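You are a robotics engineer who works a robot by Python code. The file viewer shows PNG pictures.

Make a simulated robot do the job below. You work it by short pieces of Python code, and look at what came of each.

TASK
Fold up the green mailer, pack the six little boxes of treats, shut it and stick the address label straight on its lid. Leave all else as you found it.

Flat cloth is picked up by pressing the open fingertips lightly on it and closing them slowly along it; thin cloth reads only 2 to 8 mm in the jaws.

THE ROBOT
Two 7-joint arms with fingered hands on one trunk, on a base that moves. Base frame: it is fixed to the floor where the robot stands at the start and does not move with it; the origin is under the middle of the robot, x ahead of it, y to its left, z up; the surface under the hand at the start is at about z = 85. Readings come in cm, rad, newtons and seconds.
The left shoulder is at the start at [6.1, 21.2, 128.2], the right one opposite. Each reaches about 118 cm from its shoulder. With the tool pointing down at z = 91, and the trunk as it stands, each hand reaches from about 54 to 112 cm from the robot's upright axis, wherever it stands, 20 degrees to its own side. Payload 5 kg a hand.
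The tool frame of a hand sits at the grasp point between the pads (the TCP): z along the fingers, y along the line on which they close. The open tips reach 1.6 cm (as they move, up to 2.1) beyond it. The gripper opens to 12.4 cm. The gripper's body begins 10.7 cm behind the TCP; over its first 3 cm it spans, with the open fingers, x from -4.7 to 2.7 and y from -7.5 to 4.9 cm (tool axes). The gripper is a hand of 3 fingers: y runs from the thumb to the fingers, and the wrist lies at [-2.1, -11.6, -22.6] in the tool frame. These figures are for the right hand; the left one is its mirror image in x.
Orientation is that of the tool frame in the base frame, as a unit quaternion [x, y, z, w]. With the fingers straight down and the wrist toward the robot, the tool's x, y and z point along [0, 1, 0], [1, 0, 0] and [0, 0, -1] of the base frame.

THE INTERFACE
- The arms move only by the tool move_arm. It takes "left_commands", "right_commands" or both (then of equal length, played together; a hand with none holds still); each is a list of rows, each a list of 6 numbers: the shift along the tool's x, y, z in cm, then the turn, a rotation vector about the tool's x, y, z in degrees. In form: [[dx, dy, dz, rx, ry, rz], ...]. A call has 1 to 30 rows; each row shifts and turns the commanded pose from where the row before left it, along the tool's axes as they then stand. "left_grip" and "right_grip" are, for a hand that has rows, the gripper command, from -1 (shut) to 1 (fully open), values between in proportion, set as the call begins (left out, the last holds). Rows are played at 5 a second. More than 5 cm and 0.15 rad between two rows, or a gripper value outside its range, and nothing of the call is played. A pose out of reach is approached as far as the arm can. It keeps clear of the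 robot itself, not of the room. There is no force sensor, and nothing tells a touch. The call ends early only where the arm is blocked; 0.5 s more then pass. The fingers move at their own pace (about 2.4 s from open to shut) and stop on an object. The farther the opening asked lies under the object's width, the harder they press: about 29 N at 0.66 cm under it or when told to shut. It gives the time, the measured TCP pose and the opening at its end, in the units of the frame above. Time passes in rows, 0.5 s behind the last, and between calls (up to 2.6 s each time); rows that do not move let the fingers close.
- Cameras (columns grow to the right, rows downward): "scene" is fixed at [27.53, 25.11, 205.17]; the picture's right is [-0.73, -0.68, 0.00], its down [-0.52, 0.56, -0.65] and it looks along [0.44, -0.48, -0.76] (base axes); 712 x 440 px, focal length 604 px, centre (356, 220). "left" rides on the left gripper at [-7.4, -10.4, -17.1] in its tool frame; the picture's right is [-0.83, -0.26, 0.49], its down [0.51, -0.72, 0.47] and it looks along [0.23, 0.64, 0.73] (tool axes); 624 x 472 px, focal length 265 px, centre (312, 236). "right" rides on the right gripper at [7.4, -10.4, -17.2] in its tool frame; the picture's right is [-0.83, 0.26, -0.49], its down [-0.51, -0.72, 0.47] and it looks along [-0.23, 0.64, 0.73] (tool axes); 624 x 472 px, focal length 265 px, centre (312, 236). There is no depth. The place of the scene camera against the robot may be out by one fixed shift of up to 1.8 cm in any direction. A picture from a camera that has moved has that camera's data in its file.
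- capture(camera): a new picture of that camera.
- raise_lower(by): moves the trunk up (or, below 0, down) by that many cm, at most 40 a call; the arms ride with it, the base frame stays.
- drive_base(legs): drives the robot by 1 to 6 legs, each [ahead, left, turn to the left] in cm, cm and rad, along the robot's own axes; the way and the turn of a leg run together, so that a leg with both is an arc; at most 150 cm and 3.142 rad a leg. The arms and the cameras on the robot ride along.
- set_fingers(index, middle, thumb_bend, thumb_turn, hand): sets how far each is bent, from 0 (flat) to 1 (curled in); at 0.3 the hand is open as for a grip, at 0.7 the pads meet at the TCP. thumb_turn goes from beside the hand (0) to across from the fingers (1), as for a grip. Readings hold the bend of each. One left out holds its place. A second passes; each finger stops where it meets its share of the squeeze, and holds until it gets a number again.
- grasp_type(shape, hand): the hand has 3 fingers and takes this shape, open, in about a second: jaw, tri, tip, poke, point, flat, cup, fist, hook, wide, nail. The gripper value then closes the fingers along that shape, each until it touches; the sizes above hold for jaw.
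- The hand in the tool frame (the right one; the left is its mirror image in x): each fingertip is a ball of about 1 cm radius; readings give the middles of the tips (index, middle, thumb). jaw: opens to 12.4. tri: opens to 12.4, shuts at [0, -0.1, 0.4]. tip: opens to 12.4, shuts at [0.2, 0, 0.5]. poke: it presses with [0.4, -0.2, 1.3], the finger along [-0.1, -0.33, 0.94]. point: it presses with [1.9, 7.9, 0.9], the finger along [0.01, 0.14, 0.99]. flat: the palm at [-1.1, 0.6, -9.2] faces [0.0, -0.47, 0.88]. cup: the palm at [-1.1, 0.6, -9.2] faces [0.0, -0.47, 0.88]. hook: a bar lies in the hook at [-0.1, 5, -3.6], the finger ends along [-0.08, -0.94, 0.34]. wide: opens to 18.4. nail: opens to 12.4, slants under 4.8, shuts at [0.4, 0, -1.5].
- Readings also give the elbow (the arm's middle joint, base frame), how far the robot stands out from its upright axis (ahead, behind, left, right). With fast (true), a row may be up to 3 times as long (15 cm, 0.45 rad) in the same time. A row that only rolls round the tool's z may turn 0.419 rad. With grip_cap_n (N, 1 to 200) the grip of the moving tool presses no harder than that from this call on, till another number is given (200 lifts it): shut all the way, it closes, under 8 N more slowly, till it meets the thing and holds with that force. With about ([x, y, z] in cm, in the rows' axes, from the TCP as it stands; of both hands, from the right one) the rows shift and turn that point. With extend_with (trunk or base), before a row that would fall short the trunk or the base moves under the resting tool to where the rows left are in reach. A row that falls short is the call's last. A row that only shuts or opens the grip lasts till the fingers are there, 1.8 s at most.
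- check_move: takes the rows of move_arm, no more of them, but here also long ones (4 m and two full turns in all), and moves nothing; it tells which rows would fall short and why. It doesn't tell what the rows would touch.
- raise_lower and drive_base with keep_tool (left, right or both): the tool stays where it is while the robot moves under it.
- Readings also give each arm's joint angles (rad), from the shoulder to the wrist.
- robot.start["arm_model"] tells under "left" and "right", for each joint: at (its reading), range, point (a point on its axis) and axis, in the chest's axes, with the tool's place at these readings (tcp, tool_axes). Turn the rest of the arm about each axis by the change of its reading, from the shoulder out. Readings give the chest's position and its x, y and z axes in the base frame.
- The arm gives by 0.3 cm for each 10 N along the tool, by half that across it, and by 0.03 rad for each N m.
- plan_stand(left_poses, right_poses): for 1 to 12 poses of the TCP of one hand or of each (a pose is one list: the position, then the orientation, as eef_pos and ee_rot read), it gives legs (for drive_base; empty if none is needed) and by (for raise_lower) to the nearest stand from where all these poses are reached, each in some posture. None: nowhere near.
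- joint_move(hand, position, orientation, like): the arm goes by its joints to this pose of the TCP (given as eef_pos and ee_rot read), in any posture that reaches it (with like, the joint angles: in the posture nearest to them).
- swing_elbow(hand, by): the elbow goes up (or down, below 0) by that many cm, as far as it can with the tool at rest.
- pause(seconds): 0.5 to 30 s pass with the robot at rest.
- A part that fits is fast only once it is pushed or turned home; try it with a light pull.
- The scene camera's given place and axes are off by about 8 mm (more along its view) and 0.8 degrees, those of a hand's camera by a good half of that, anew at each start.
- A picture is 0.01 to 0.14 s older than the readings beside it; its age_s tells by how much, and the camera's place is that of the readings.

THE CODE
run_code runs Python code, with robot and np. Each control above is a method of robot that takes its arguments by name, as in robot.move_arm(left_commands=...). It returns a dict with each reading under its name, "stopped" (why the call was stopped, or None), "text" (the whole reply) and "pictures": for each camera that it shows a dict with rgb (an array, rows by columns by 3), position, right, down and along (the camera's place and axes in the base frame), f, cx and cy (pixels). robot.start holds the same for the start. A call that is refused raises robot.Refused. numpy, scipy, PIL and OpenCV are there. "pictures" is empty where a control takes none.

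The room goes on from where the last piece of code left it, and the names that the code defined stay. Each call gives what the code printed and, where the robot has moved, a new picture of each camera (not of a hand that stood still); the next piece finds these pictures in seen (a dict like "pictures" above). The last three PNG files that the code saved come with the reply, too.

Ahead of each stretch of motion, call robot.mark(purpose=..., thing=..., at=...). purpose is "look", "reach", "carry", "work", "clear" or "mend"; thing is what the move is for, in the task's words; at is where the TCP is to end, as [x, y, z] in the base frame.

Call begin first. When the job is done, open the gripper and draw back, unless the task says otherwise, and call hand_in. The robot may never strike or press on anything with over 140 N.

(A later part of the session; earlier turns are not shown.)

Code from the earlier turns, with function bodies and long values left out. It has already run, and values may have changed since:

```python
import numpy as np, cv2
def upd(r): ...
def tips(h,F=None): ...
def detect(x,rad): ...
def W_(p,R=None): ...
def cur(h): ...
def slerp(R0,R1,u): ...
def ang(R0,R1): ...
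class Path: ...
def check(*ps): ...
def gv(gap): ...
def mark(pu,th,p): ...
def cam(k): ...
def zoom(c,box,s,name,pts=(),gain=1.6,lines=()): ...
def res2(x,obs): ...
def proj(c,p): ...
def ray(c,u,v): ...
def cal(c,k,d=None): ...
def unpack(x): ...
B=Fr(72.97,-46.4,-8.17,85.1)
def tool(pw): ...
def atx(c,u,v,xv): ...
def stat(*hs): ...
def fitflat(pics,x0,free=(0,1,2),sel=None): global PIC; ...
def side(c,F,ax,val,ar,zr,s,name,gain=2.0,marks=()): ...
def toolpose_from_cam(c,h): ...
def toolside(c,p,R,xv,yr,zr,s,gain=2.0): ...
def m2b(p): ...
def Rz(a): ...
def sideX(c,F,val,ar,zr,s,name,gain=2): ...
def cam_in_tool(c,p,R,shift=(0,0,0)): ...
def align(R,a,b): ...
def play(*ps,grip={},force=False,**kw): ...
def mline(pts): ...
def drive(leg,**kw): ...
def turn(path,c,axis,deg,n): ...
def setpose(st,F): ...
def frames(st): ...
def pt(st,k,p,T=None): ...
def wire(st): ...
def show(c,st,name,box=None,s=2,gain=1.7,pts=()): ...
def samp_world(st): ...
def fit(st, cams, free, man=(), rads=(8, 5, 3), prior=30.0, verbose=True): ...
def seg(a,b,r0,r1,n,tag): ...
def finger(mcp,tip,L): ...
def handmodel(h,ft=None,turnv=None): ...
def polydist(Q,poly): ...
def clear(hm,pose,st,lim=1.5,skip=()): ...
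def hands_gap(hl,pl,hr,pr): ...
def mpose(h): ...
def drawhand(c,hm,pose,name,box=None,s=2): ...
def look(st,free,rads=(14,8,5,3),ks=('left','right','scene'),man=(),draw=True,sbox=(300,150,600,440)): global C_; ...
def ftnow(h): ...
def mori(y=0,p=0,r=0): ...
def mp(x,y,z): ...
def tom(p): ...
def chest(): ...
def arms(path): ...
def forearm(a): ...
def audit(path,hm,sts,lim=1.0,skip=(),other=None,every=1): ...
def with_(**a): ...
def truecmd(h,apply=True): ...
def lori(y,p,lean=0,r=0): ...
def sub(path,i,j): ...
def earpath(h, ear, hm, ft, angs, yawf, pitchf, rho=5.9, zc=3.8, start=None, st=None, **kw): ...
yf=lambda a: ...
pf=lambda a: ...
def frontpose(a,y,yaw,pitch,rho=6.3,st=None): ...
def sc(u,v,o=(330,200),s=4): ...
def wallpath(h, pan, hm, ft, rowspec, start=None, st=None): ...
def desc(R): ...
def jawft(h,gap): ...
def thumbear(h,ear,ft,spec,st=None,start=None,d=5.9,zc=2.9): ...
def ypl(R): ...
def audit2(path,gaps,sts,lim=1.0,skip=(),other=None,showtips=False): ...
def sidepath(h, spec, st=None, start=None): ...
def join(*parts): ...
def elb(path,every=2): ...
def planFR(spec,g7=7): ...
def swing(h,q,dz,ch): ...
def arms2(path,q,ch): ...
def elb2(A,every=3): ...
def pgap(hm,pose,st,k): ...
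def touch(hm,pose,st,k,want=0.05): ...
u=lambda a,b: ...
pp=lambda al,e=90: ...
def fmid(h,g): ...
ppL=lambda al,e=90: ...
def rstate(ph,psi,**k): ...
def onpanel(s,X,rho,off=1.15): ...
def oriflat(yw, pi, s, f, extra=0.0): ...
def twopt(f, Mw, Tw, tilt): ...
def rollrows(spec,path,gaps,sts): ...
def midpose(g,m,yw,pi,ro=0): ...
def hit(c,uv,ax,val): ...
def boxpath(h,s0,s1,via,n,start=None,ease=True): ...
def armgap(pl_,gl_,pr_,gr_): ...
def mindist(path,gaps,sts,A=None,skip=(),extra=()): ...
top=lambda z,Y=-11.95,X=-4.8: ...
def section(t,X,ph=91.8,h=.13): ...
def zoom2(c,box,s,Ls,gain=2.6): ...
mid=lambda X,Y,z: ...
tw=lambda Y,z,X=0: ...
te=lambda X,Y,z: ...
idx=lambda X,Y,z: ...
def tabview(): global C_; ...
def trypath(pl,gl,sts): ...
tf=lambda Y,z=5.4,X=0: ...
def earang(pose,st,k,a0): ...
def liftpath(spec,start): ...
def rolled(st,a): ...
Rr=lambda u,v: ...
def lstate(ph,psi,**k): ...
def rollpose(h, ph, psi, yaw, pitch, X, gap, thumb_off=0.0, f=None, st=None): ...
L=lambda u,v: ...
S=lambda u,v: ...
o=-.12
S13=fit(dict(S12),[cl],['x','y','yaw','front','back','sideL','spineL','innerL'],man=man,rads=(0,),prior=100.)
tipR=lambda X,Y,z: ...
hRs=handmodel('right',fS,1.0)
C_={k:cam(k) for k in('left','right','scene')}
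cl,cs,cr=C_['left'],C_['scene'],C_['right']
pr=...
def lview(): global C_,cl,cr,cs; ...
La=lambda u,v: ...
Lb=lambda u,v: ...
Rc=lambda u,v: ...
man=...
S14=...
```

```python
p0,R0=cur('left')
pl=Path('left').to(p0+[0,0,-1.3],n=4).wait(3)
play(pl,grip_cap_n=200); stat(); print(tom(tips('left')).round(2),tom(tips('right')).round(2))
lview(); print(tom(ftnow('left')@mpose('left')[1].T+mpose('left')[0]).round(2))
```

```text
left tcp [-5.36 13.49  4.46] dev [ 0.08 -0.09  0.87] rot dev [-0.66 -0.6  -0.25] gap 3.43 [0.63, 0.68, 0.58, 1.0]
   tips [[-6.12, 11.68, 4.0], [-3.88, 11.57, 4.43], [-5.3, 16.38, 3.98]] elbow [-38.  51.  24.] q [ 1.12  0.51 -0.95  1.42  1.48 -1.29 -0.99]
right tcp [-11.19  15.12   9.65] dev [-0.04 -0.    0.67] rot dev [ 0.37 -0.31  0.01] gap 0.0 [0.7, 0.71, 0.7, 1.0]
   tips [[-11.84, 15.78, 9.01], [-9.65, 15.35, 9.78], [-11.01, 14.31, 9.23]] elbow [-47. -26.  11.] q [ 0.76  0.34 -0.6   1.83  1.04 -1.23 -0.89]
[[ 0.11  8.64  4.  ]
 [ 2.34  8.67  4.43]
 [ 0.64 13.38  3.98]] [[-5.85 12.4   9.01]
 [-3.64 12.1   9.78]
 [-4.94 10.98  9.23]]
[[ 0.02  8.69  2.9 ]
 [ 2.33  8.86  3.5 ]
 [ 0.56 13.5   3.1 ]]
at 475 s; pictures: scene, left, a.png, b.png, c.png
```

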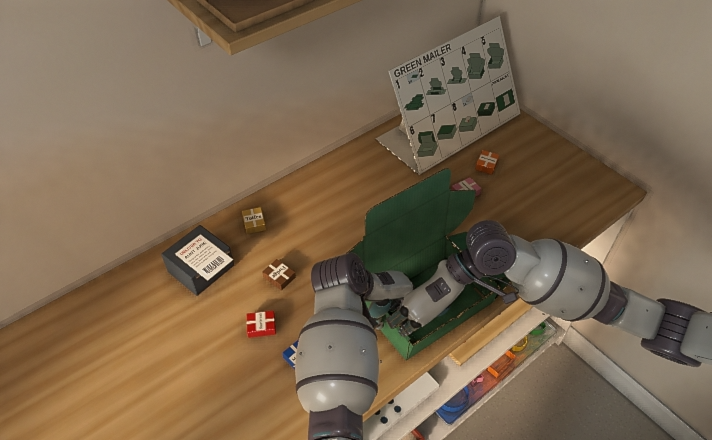

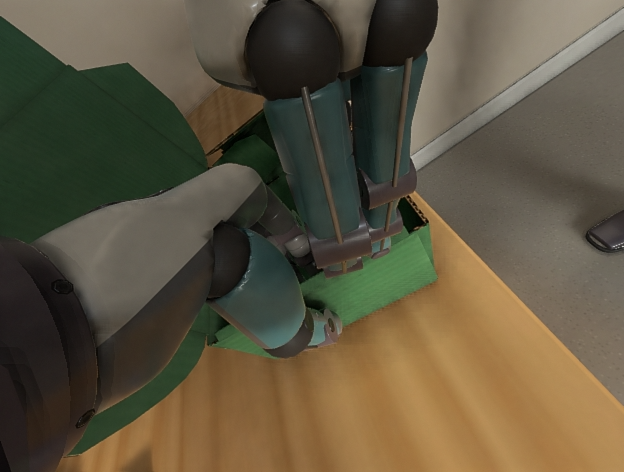

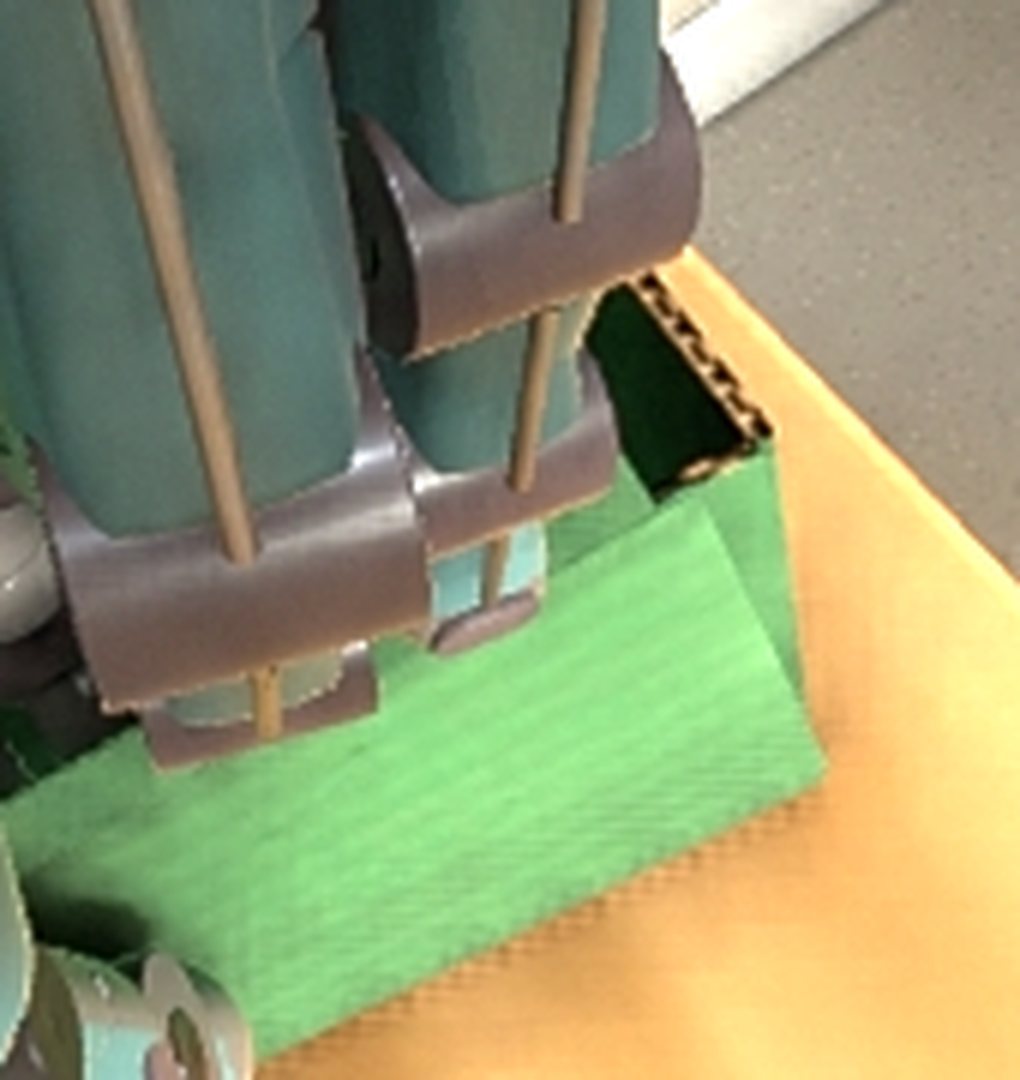

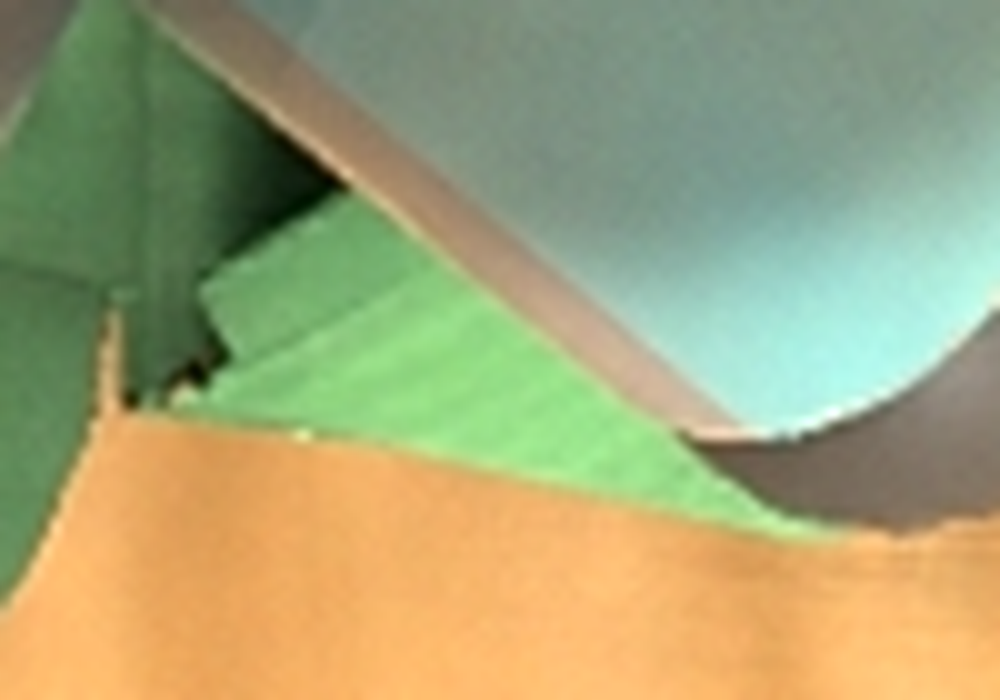

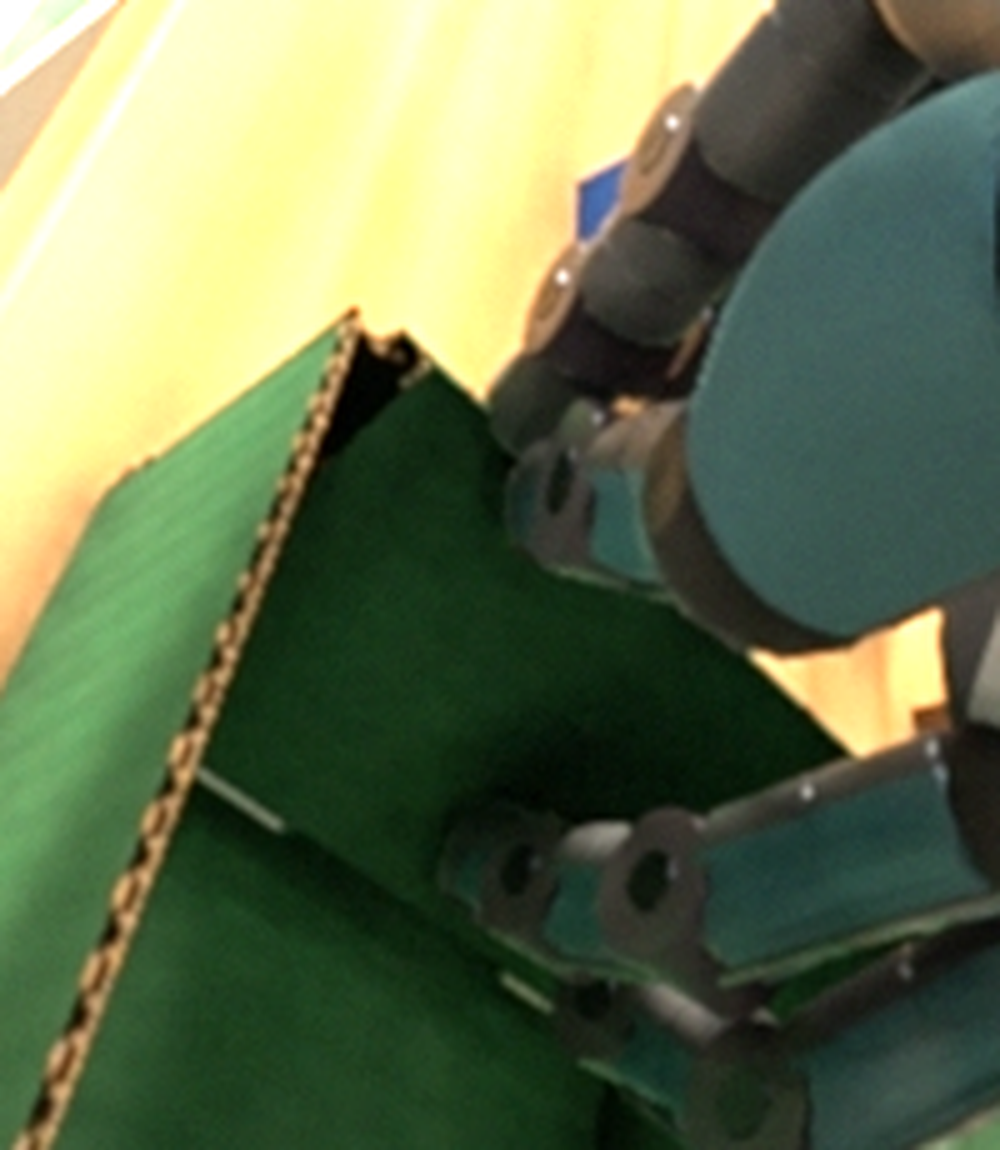

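```python
p0,R0=cur('left'); S_=dict(S14); Rm=Rz(S_['yaw'])
print(tom(p0))
pl=Path('left').to(p0+Rm@[0,-0.1,1.3],n=1).to(p0+Rm@[0,-0.3,2.2],n=2).to(p0+Rm@[0,-0.2,3.5],n=3)
hL=handmodel('left',jawft('left',4.6),1.0); print([hands_gap(hL,P,hRs,mpose('right'))[0] for P in pl.P])
mark('mend','left inner wall of the green mailer',pl.P[-1][0])
play(pl,grip={'left':gv(4.6)}); stat(); print(tom(tips('left')).round(2),tom(tips('right')).round(2))
lview()
```

```text
[ 0.61 10.65  3.59]
[2.3, 2.5, 2.6, 2.4, 2.4, 2.3, 2.3]
left tcp [-5.41 13.42  7.05] dev [ 0.05  0.03 -0.04] rot dev [-0.33 -0.36 -0.02] gap 4.97 [0.55, 0.54, 0.54, 1.0]
   tips [[-6.44, 10.15, 6.69], [-4.15, 9.83, 6.54], [-5.34, 16.86, 6.73]] elbow [-38.  51.  25.] q [ 1.15  0.52 -0.96  1.45  1.5  -1.31 -0.95]
right tcp [-11.19  15.11   9.58] dev [-0.03 -0.01  0.6 ] rot dev [ 0.46 -0.32  0.14] gap 0.0 [0.7, 0.71, 0.7, 1.0]
   tips [[-11.79, 15.69, 8.95], [-9.65, 15.35, 9.71], [-11.01, 14.3, 9.16]] elbow [-48. -26.  11.] q [ 0.76  0.34 -0.6   1.83  1.04 -1.23 -0.89]
[[-0.18  7.17  6.69]
 [ 2.13  6.98  6.54]
 [ 0.53 13.92  6.73]] [[-5.84 12.38  8.95]
 [-3.68 12.17  9.71]
 [-4.98 11.05  9.16]]
at 479 s; pictures: scene, left, a.png, b.png, c.png
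```

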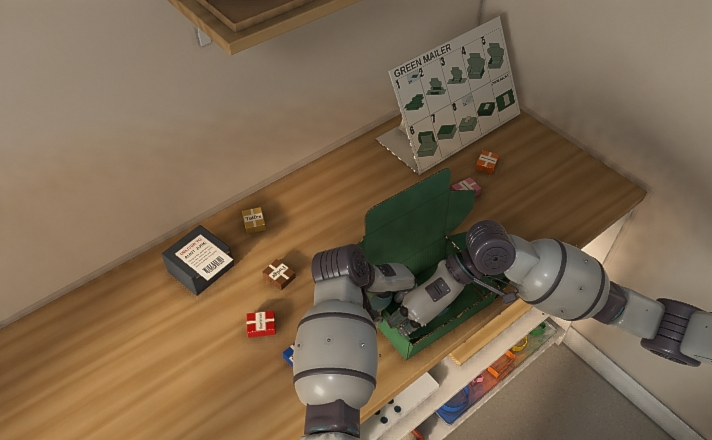

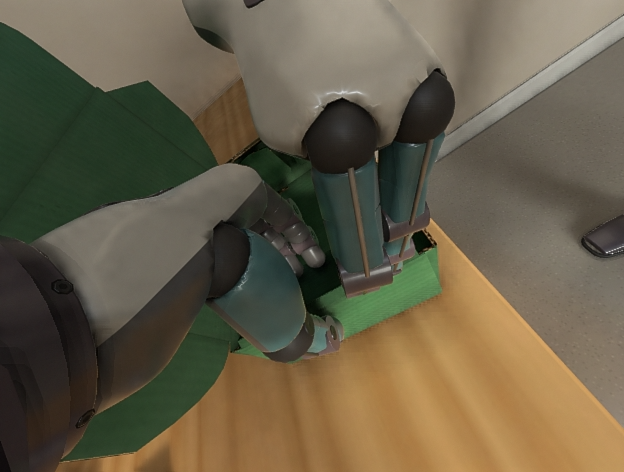

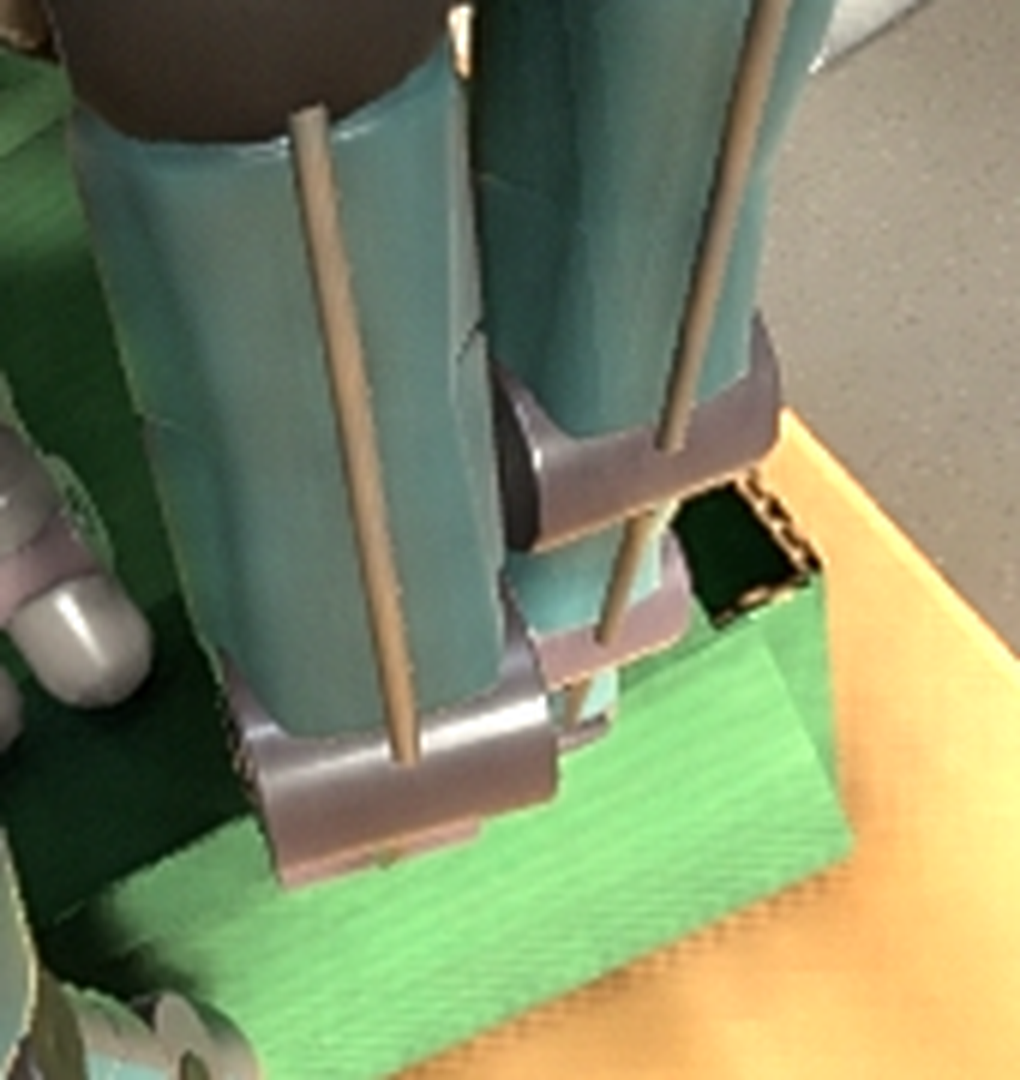

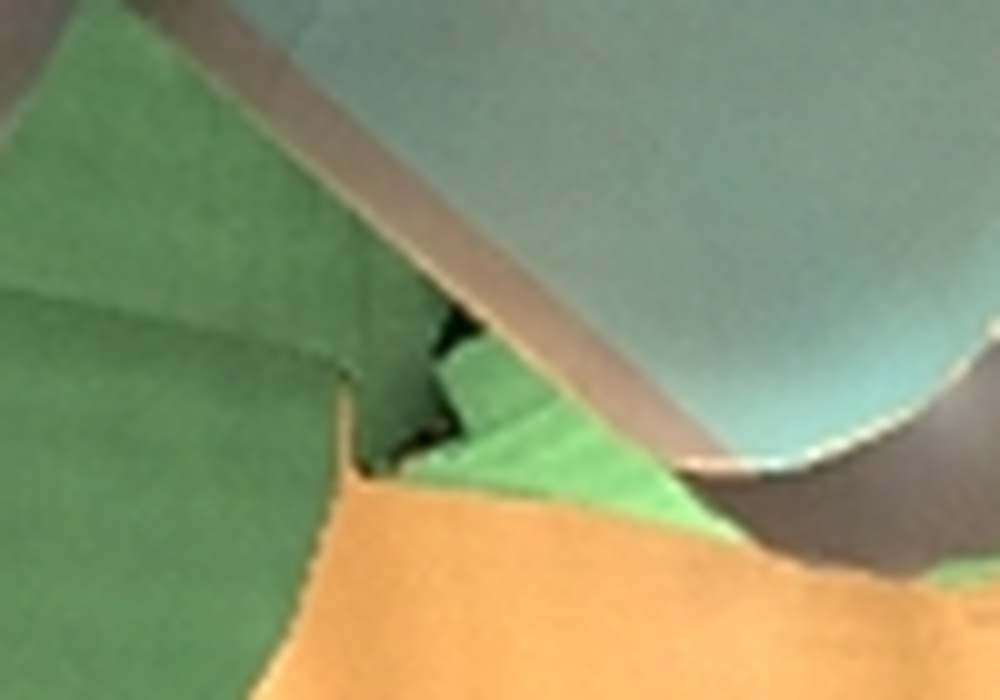

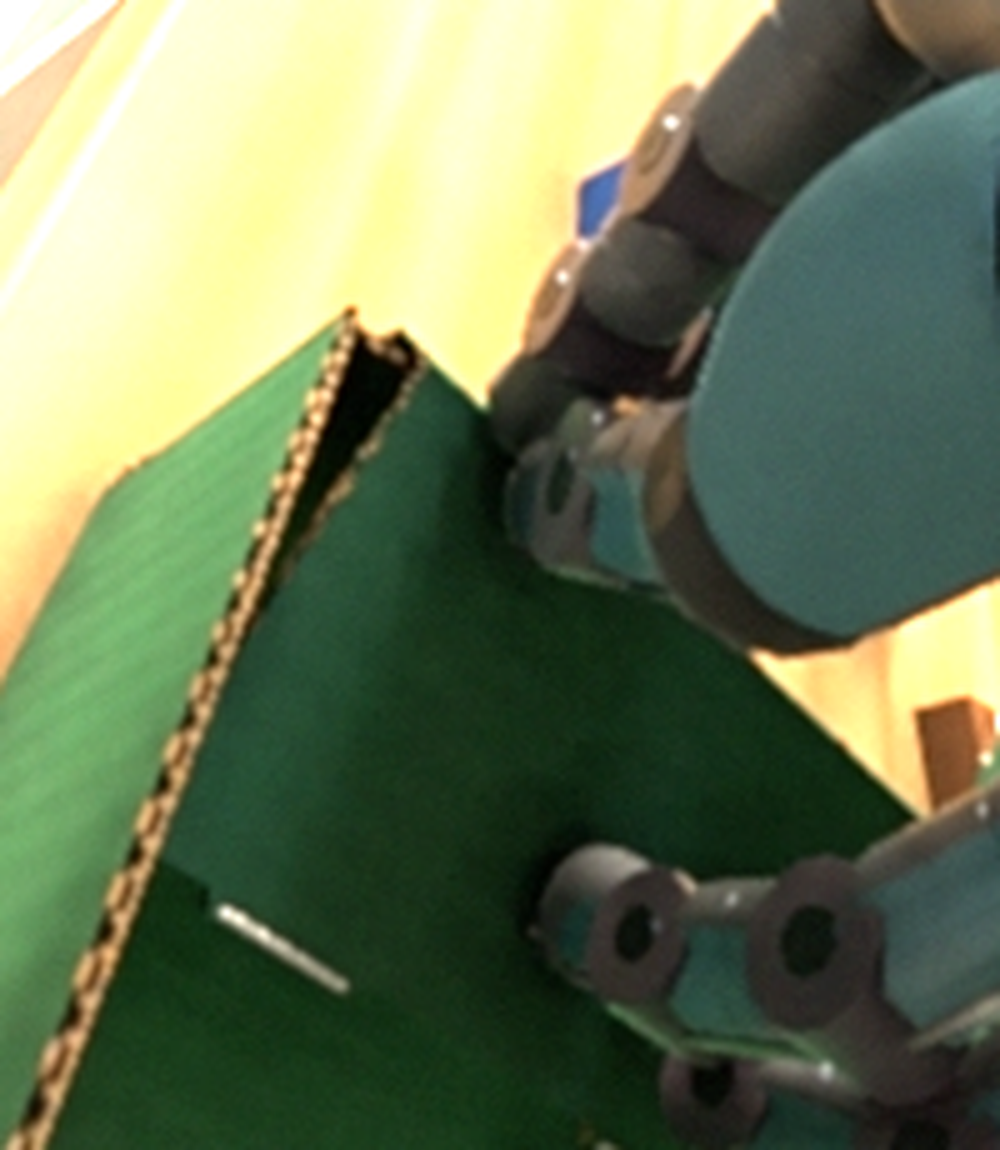

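```python
p0,R0=cur('right'); pr=Path('right').to(p0+Rm@[0,-0.2,-0.65],n=3)
mark('work','top of the left wall of the green mailer',pr.P[-1][0])
play(pr); stat(); print(tom(tips('left')).round(2),tom(tips('right')).round(2))
lview(); zoom(cr,(255,250,300,295),24,'a.png',(),2.6,())
```

```text
left tcp [-5.62 13.51  7.  ] dev [-0.16  0.12 -0.09] rot dev [-0.33 -0.25 -0.02] gap 4.81 [0.55, 0.55, 0.54, 1.0]
   tips [[-6.65, 10.24, 6.64], [-4.22, 10.1, 6.64], [-5.48, 16.89, 6.68]] elbow [-38.  51.  25.] q [ 1.15  0.52 -0.96  1.45  1.5  -1.31 -0.95]
right tcp [-11.17  15.12   9.45] dev [-0.    0.19  1.12] rot dev [ 0.48 -0.3   0.03] gap 0.0 [0.7, 0.71, 0.7, 1.0]
   tips [[-11.84, 15.75, 8.87], [-9.63, 15.35, 9.58], [-10.99, 14.31, 9.03]] elbow [-48. -27.  11.] q [ 0.76  0.34 -0.59  1.83  1.04 -1.23 -0.9 ]
[[-0.39  7.25  6.64]
 [ 2.04  7.25  6.64]
 [ 0.39 13.95  6.68]] [[-5.89 12.44  8.87]
 [-3.66 12.17  9.58]
 [-4.96 11.05  9.03]]
at 481 s; pictures: scene, b.png, c.png, a.png
```

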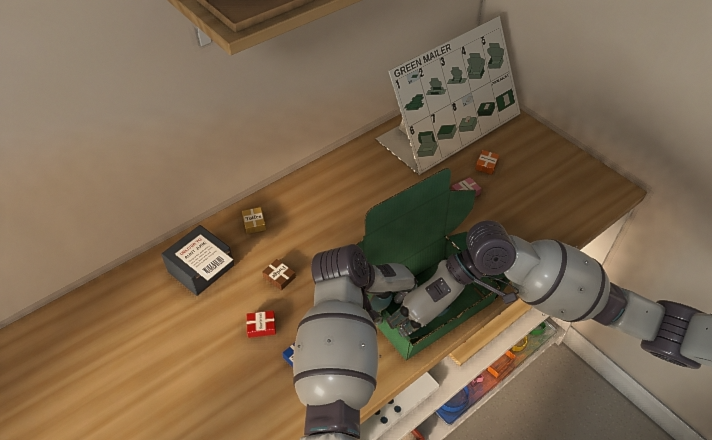

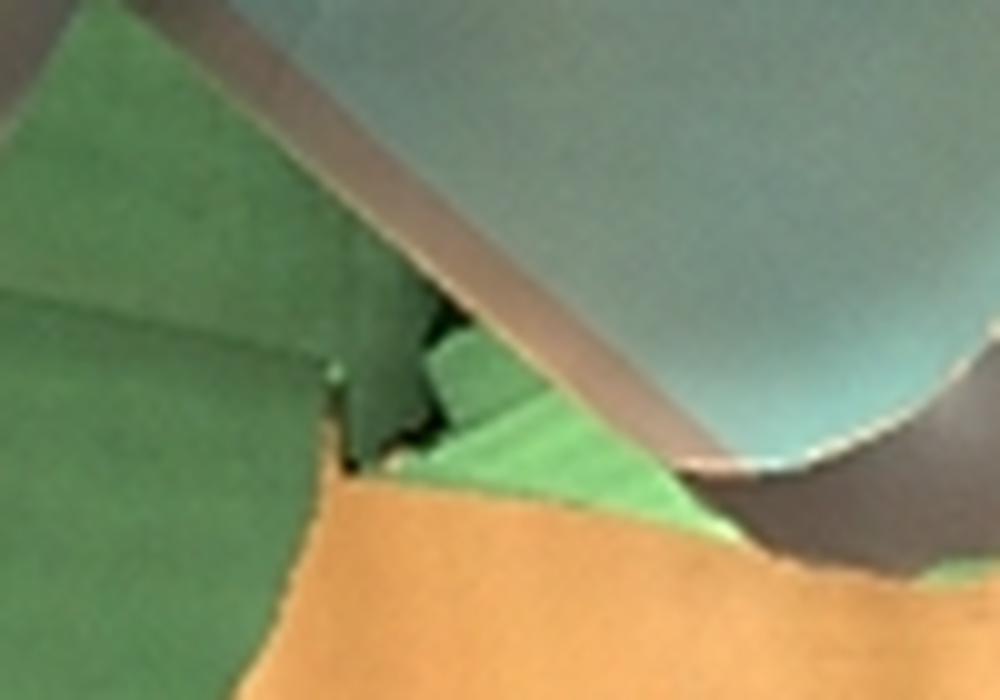

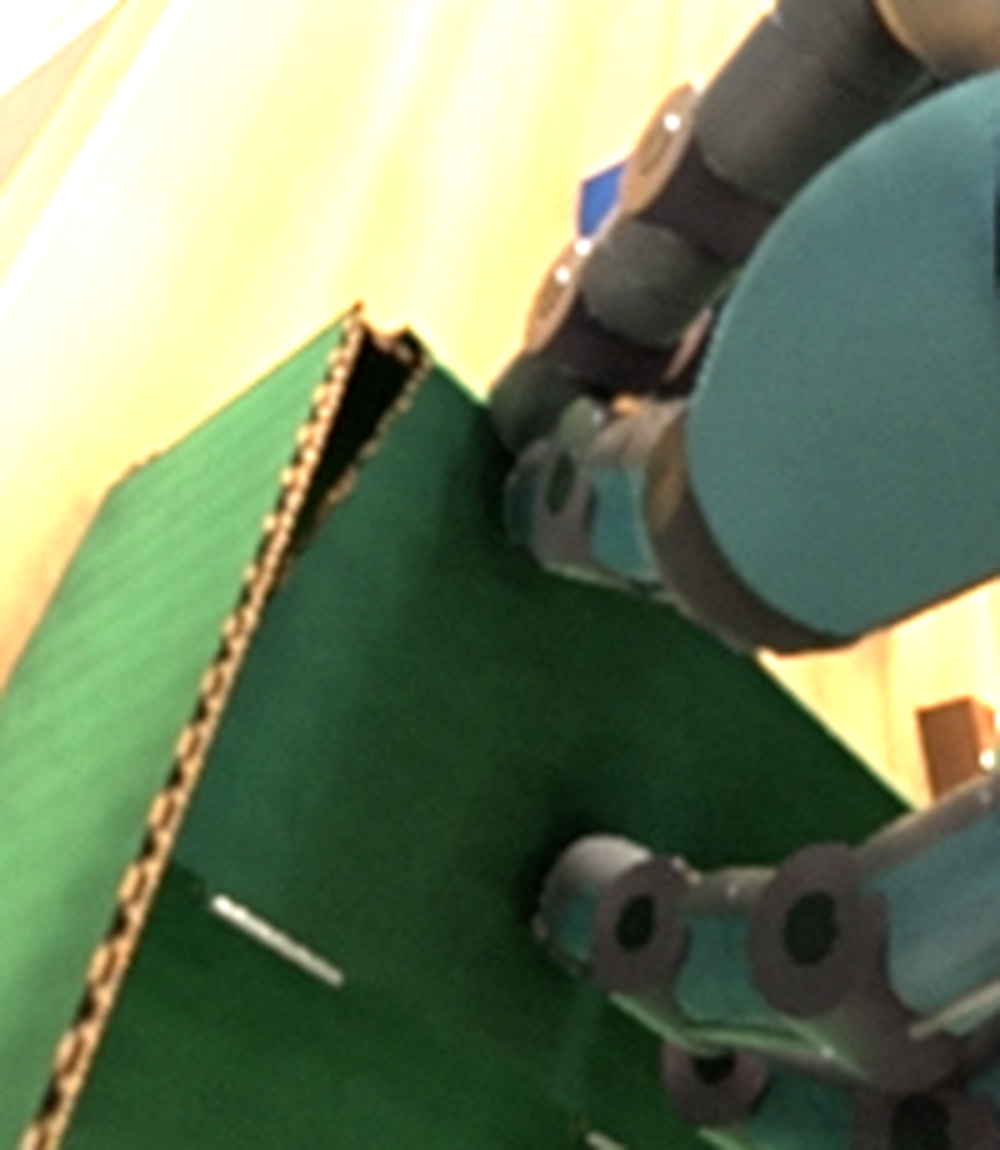

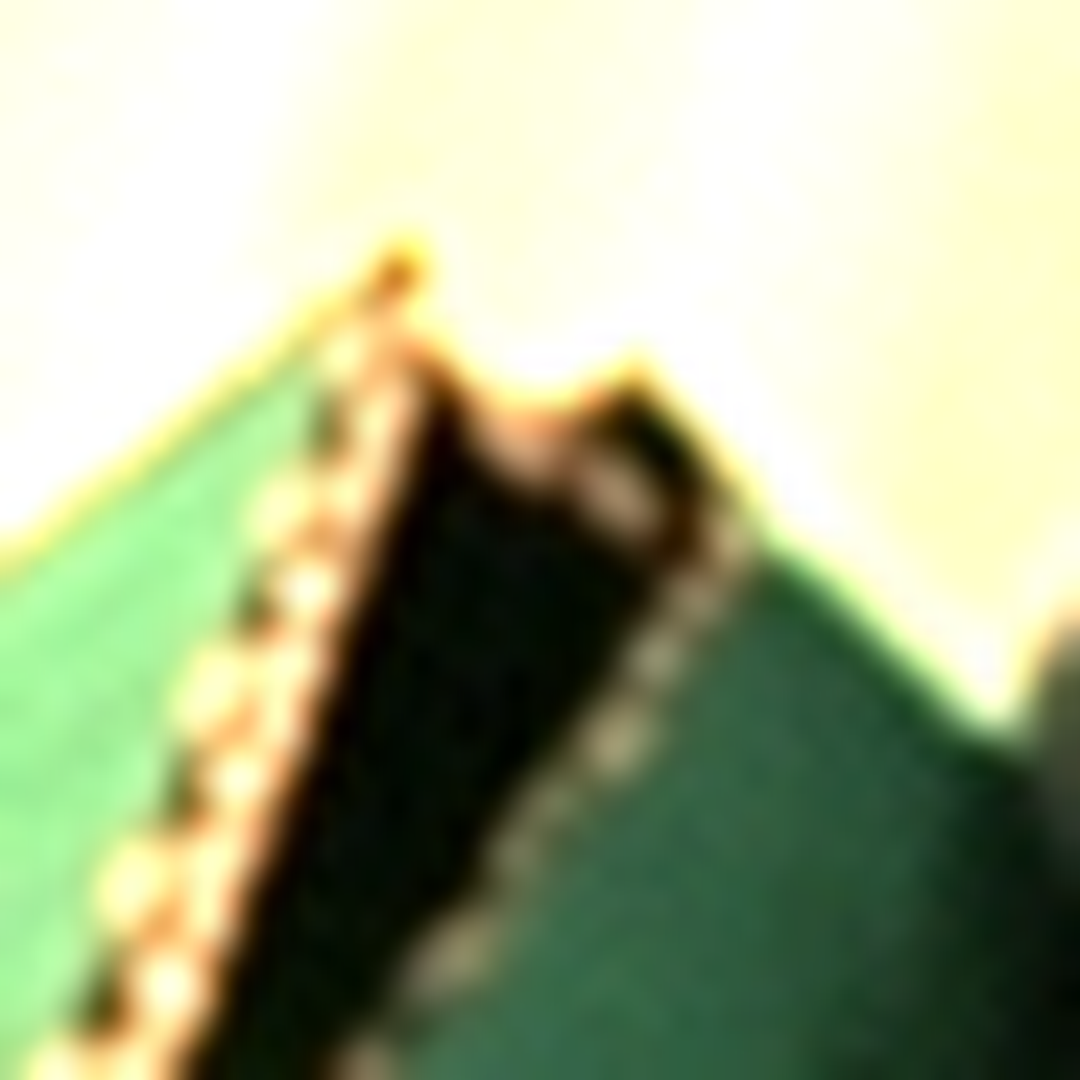

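```python
for sp in (55,70,90):
    s=dict(S14,spineL=sp); print(sp,((proj(cr,B.w(pt(s,'spineL',(-7.85,21.35,o))))-proj(cr,B.w(pt(s,'sideL',(-8.15,20.6,o)))))*5).round(0),((proj(cl,B.w(pt(s,'spineL',(7.85,21.35,o))))-proj(cl,B.w(pt(s,'spineL',(7.85,20.6,o)))))*10).round(0))
p0,R0=cur('left')
pl=Path('left').to(p0+Rm@[0,0.25,-3.0],n=4)
mark('work','left inner wall of the green mailer',pl.P[-1][0])
play(pl,grip_cap_n=14); stat('left'); print(tom(tips('left')).round(2))
upd(robot.set_fingers(index=.735,middle=.735,thumb_bend=.59,hand='left')); stat(); print(tom(tips('left')).round(2),tom(tips('right')).round(2))
lview(); print(tom(ftnow('left')@mpose('left')[1].T+mpose('left')[0]).round(2))
```

```text
55 [28. 27.] [-43. -82.]
70 [19. 36.] [-29. -89.]
90 [ 6. 46.] [ -8. -89.]
left tcp [-5.47 13.6   4.04] dev [-0.03 -0.04 -0.05] rot dev [-0.56 -0.26 -0.02] gap 4.76 [0.55, 0.54, 0.54, 1.0]
   tips [[-6.5, 10.33, 3.7], [-4.16, 10.14, 3.52], [-5.33, 16.99, 3.71]] elbow [-38.  51.  24.] q [ 1.12  0.52 -0.96  1.42  1.49 -1.29 -0.99]
[[-0.25  7.35  3.7 ]
 [ 2.1   7.28  3.52]
 [ 0.53 14.05  3.71]]
left tcp [-5.4  13.81  4.12] dev [0.04 0.18 0.03] rot dev [-0.33 -0.25 -0.14] gap 4.43 [0.55, 0.55, 0.6, 1.0]
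   tips [[-6.5, 10.76, 3.32], [-3.91, 10.69, 3.47], [-5.34, 16.64, 3.67]] elbow [-39.  51.  24.] q [ 1.13  0.52 -0.96  1.42  1.49 -1.29 -0.99]
right tcp [-11.16  15.14   9.41] dev [0.   0.21 1.08] rot dev [ 0.61 -0.28 -0.07] gap 0.0 [0.7, 0.71, 0.7, 1.0]
   tips [[-11.83, 15.78, 8.83], [-9.62, 15.36, 9.54], [-10.98, 14.33, 8.99]] elbow [-48. -27.  11.] q [ 0.76  0.34 -0.59  1.83  1.04 -1.23 -0.9 ]
[[-0.28  7.77  3.32]
 [ 2.31  7.85  3.47]
 [ 0.54 13.71  3.67]] [[-5.89 12.47  8.83]
 [-3.66 12.19  9.54]
 [-4.96 11.07  8.99]]
[[-0.21  7.61  3.3 ]
 [ 2.34  7.61  3.3 ]
 [ 0.52 13.57  3.6 ]]
at 487 s; pictures: scene, left, a.png, b.png, c.png
```

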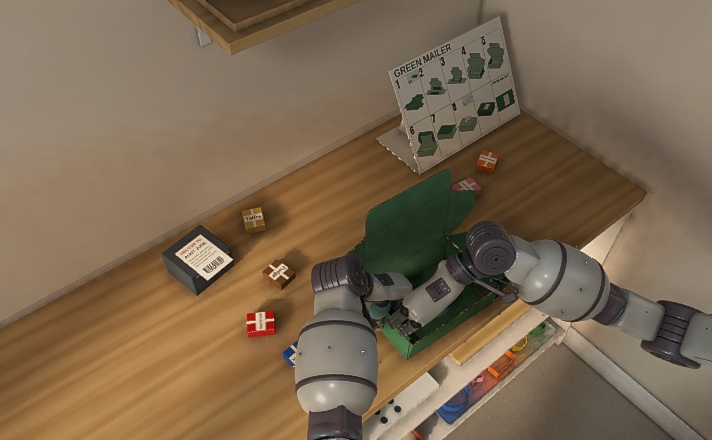

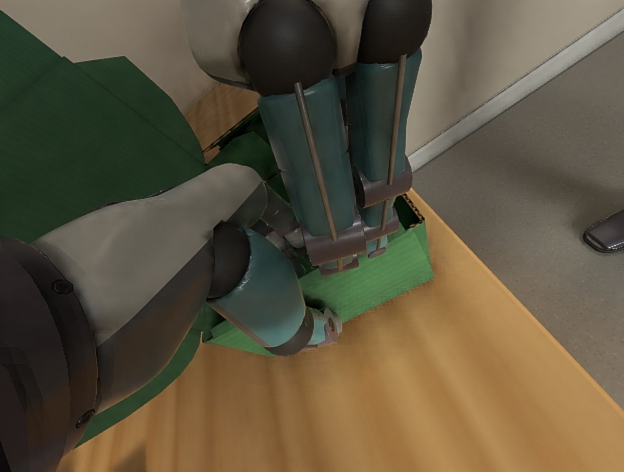

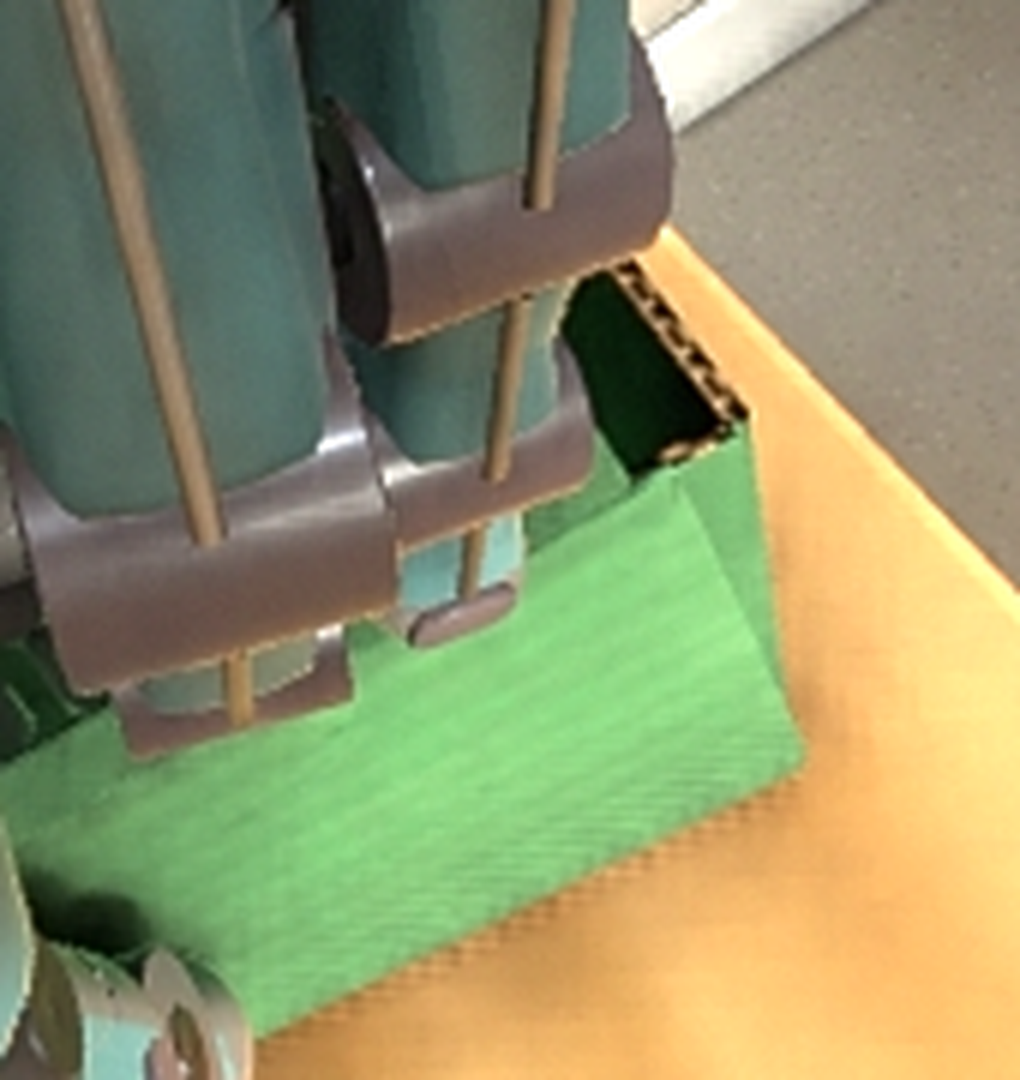

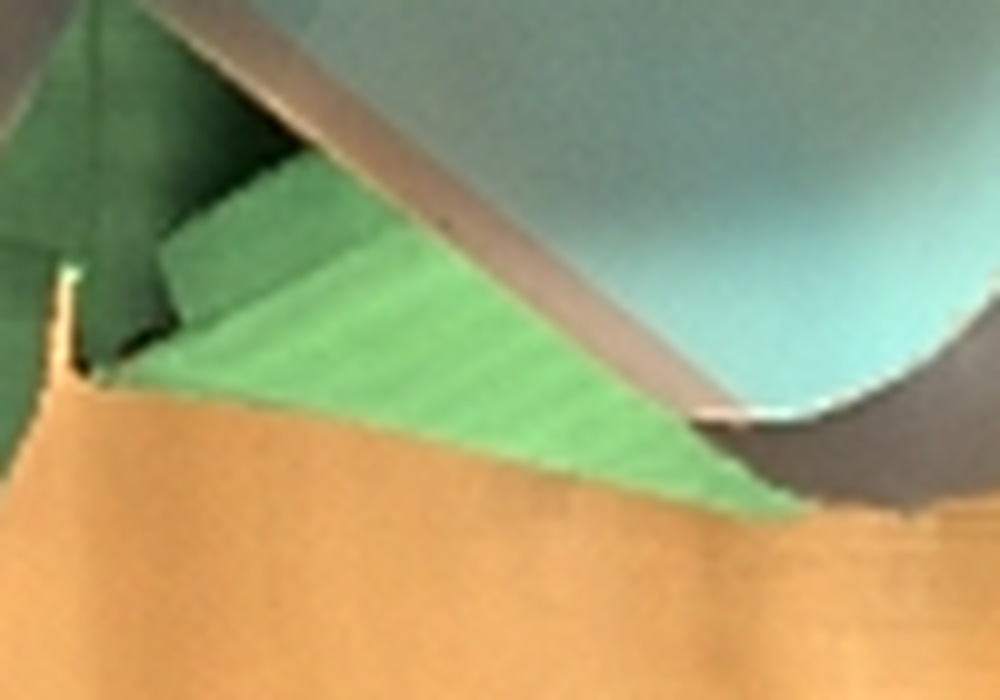

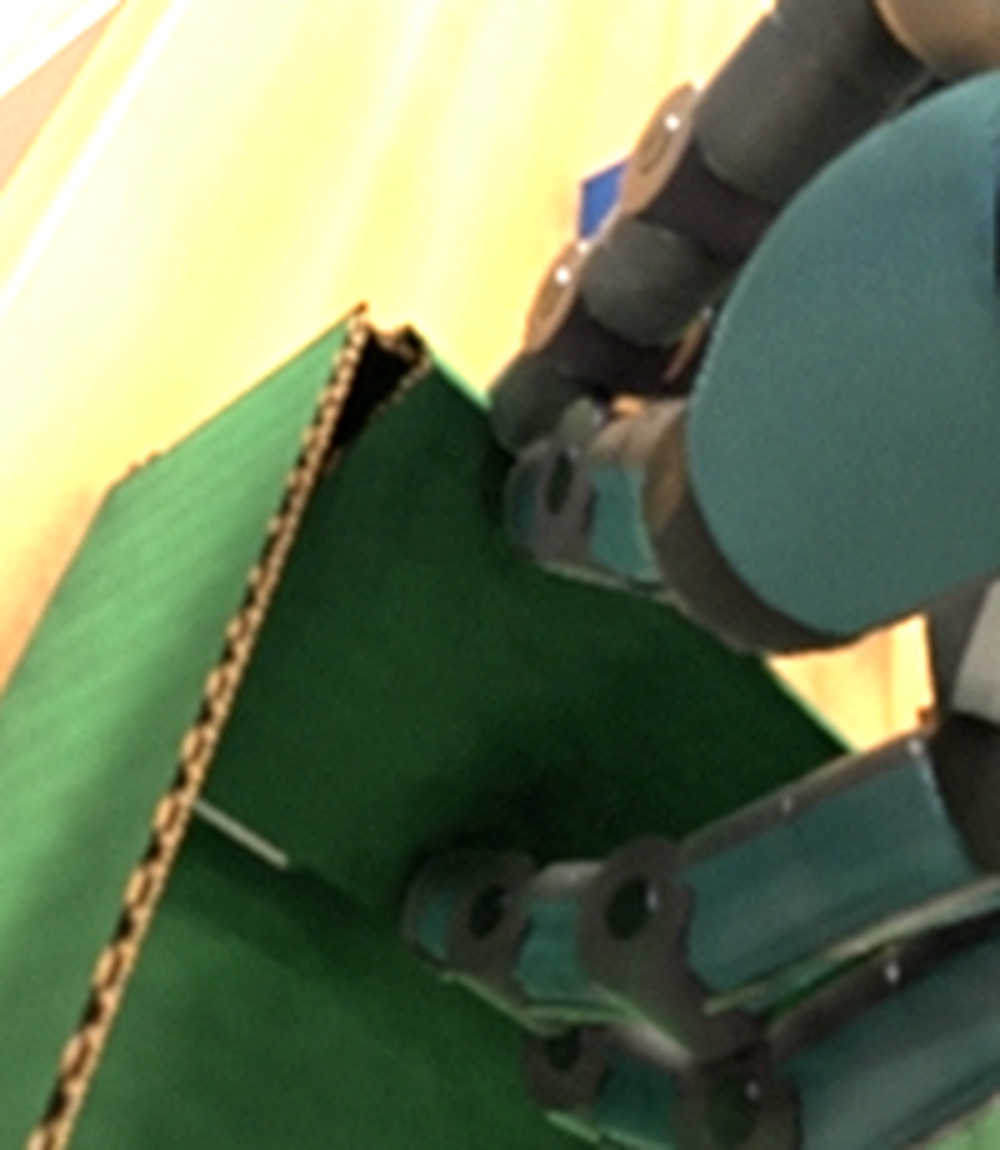

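```python
p0,R0=cur('left')
pl=Path('left').to(p0+Rm@[0,0.9,0],n=3)
play(pl,grip={'left':gv(4.3)},grip_cap_n=200); stat(); print(tom(tips('left')).round(2),tom(tips('right')).round(2))
lview()
```

```text
left tcp [-5.39 14.48  4.15] dev [-0.   -0.05  0.06] rot dev [-0.45 -0.25 -0.14] gap 4.43 [0.52, 0.52, 0.57, 1.0]
   tips [[-6.64, 10.87, 3.56], [-3.99, 10.76, 3.48], [-5.19, 17.72, 3.75]] elbow [-39.  52.  24.] q [ 1.12  0.53 -0.95  1.42  1.49 -1.29 -1.  ]
right tcp [-11.16  15.11   9.41] dev [0.01 0.18 1.08] rot dev [ 0.61 -0.28 -0.07] gap 0.0 [0.7, 0.71, 0.7, 1.0]
   tips [[-11.83, 15.75, 8.83], [-9.62, 15.33, 9.54], [-10.98, 14.3, 8.99]] elbow [-48. -27.  11.] q [ 0.76  0.34 -0.59  1.83  1.04 -1.23 -0.9 ]
[[-0.42  7.87  3.56]
 [ 2.23  7.91  3.48]
 [ 0.63 14.8   3.75]] [[-5.88 12.44  8.83]
 [-3.65 12.16  9.54]
 [-4.95 11.04  8.99]]
at 492 s; pictures: scene, left, a.png, b.png, c.png
```

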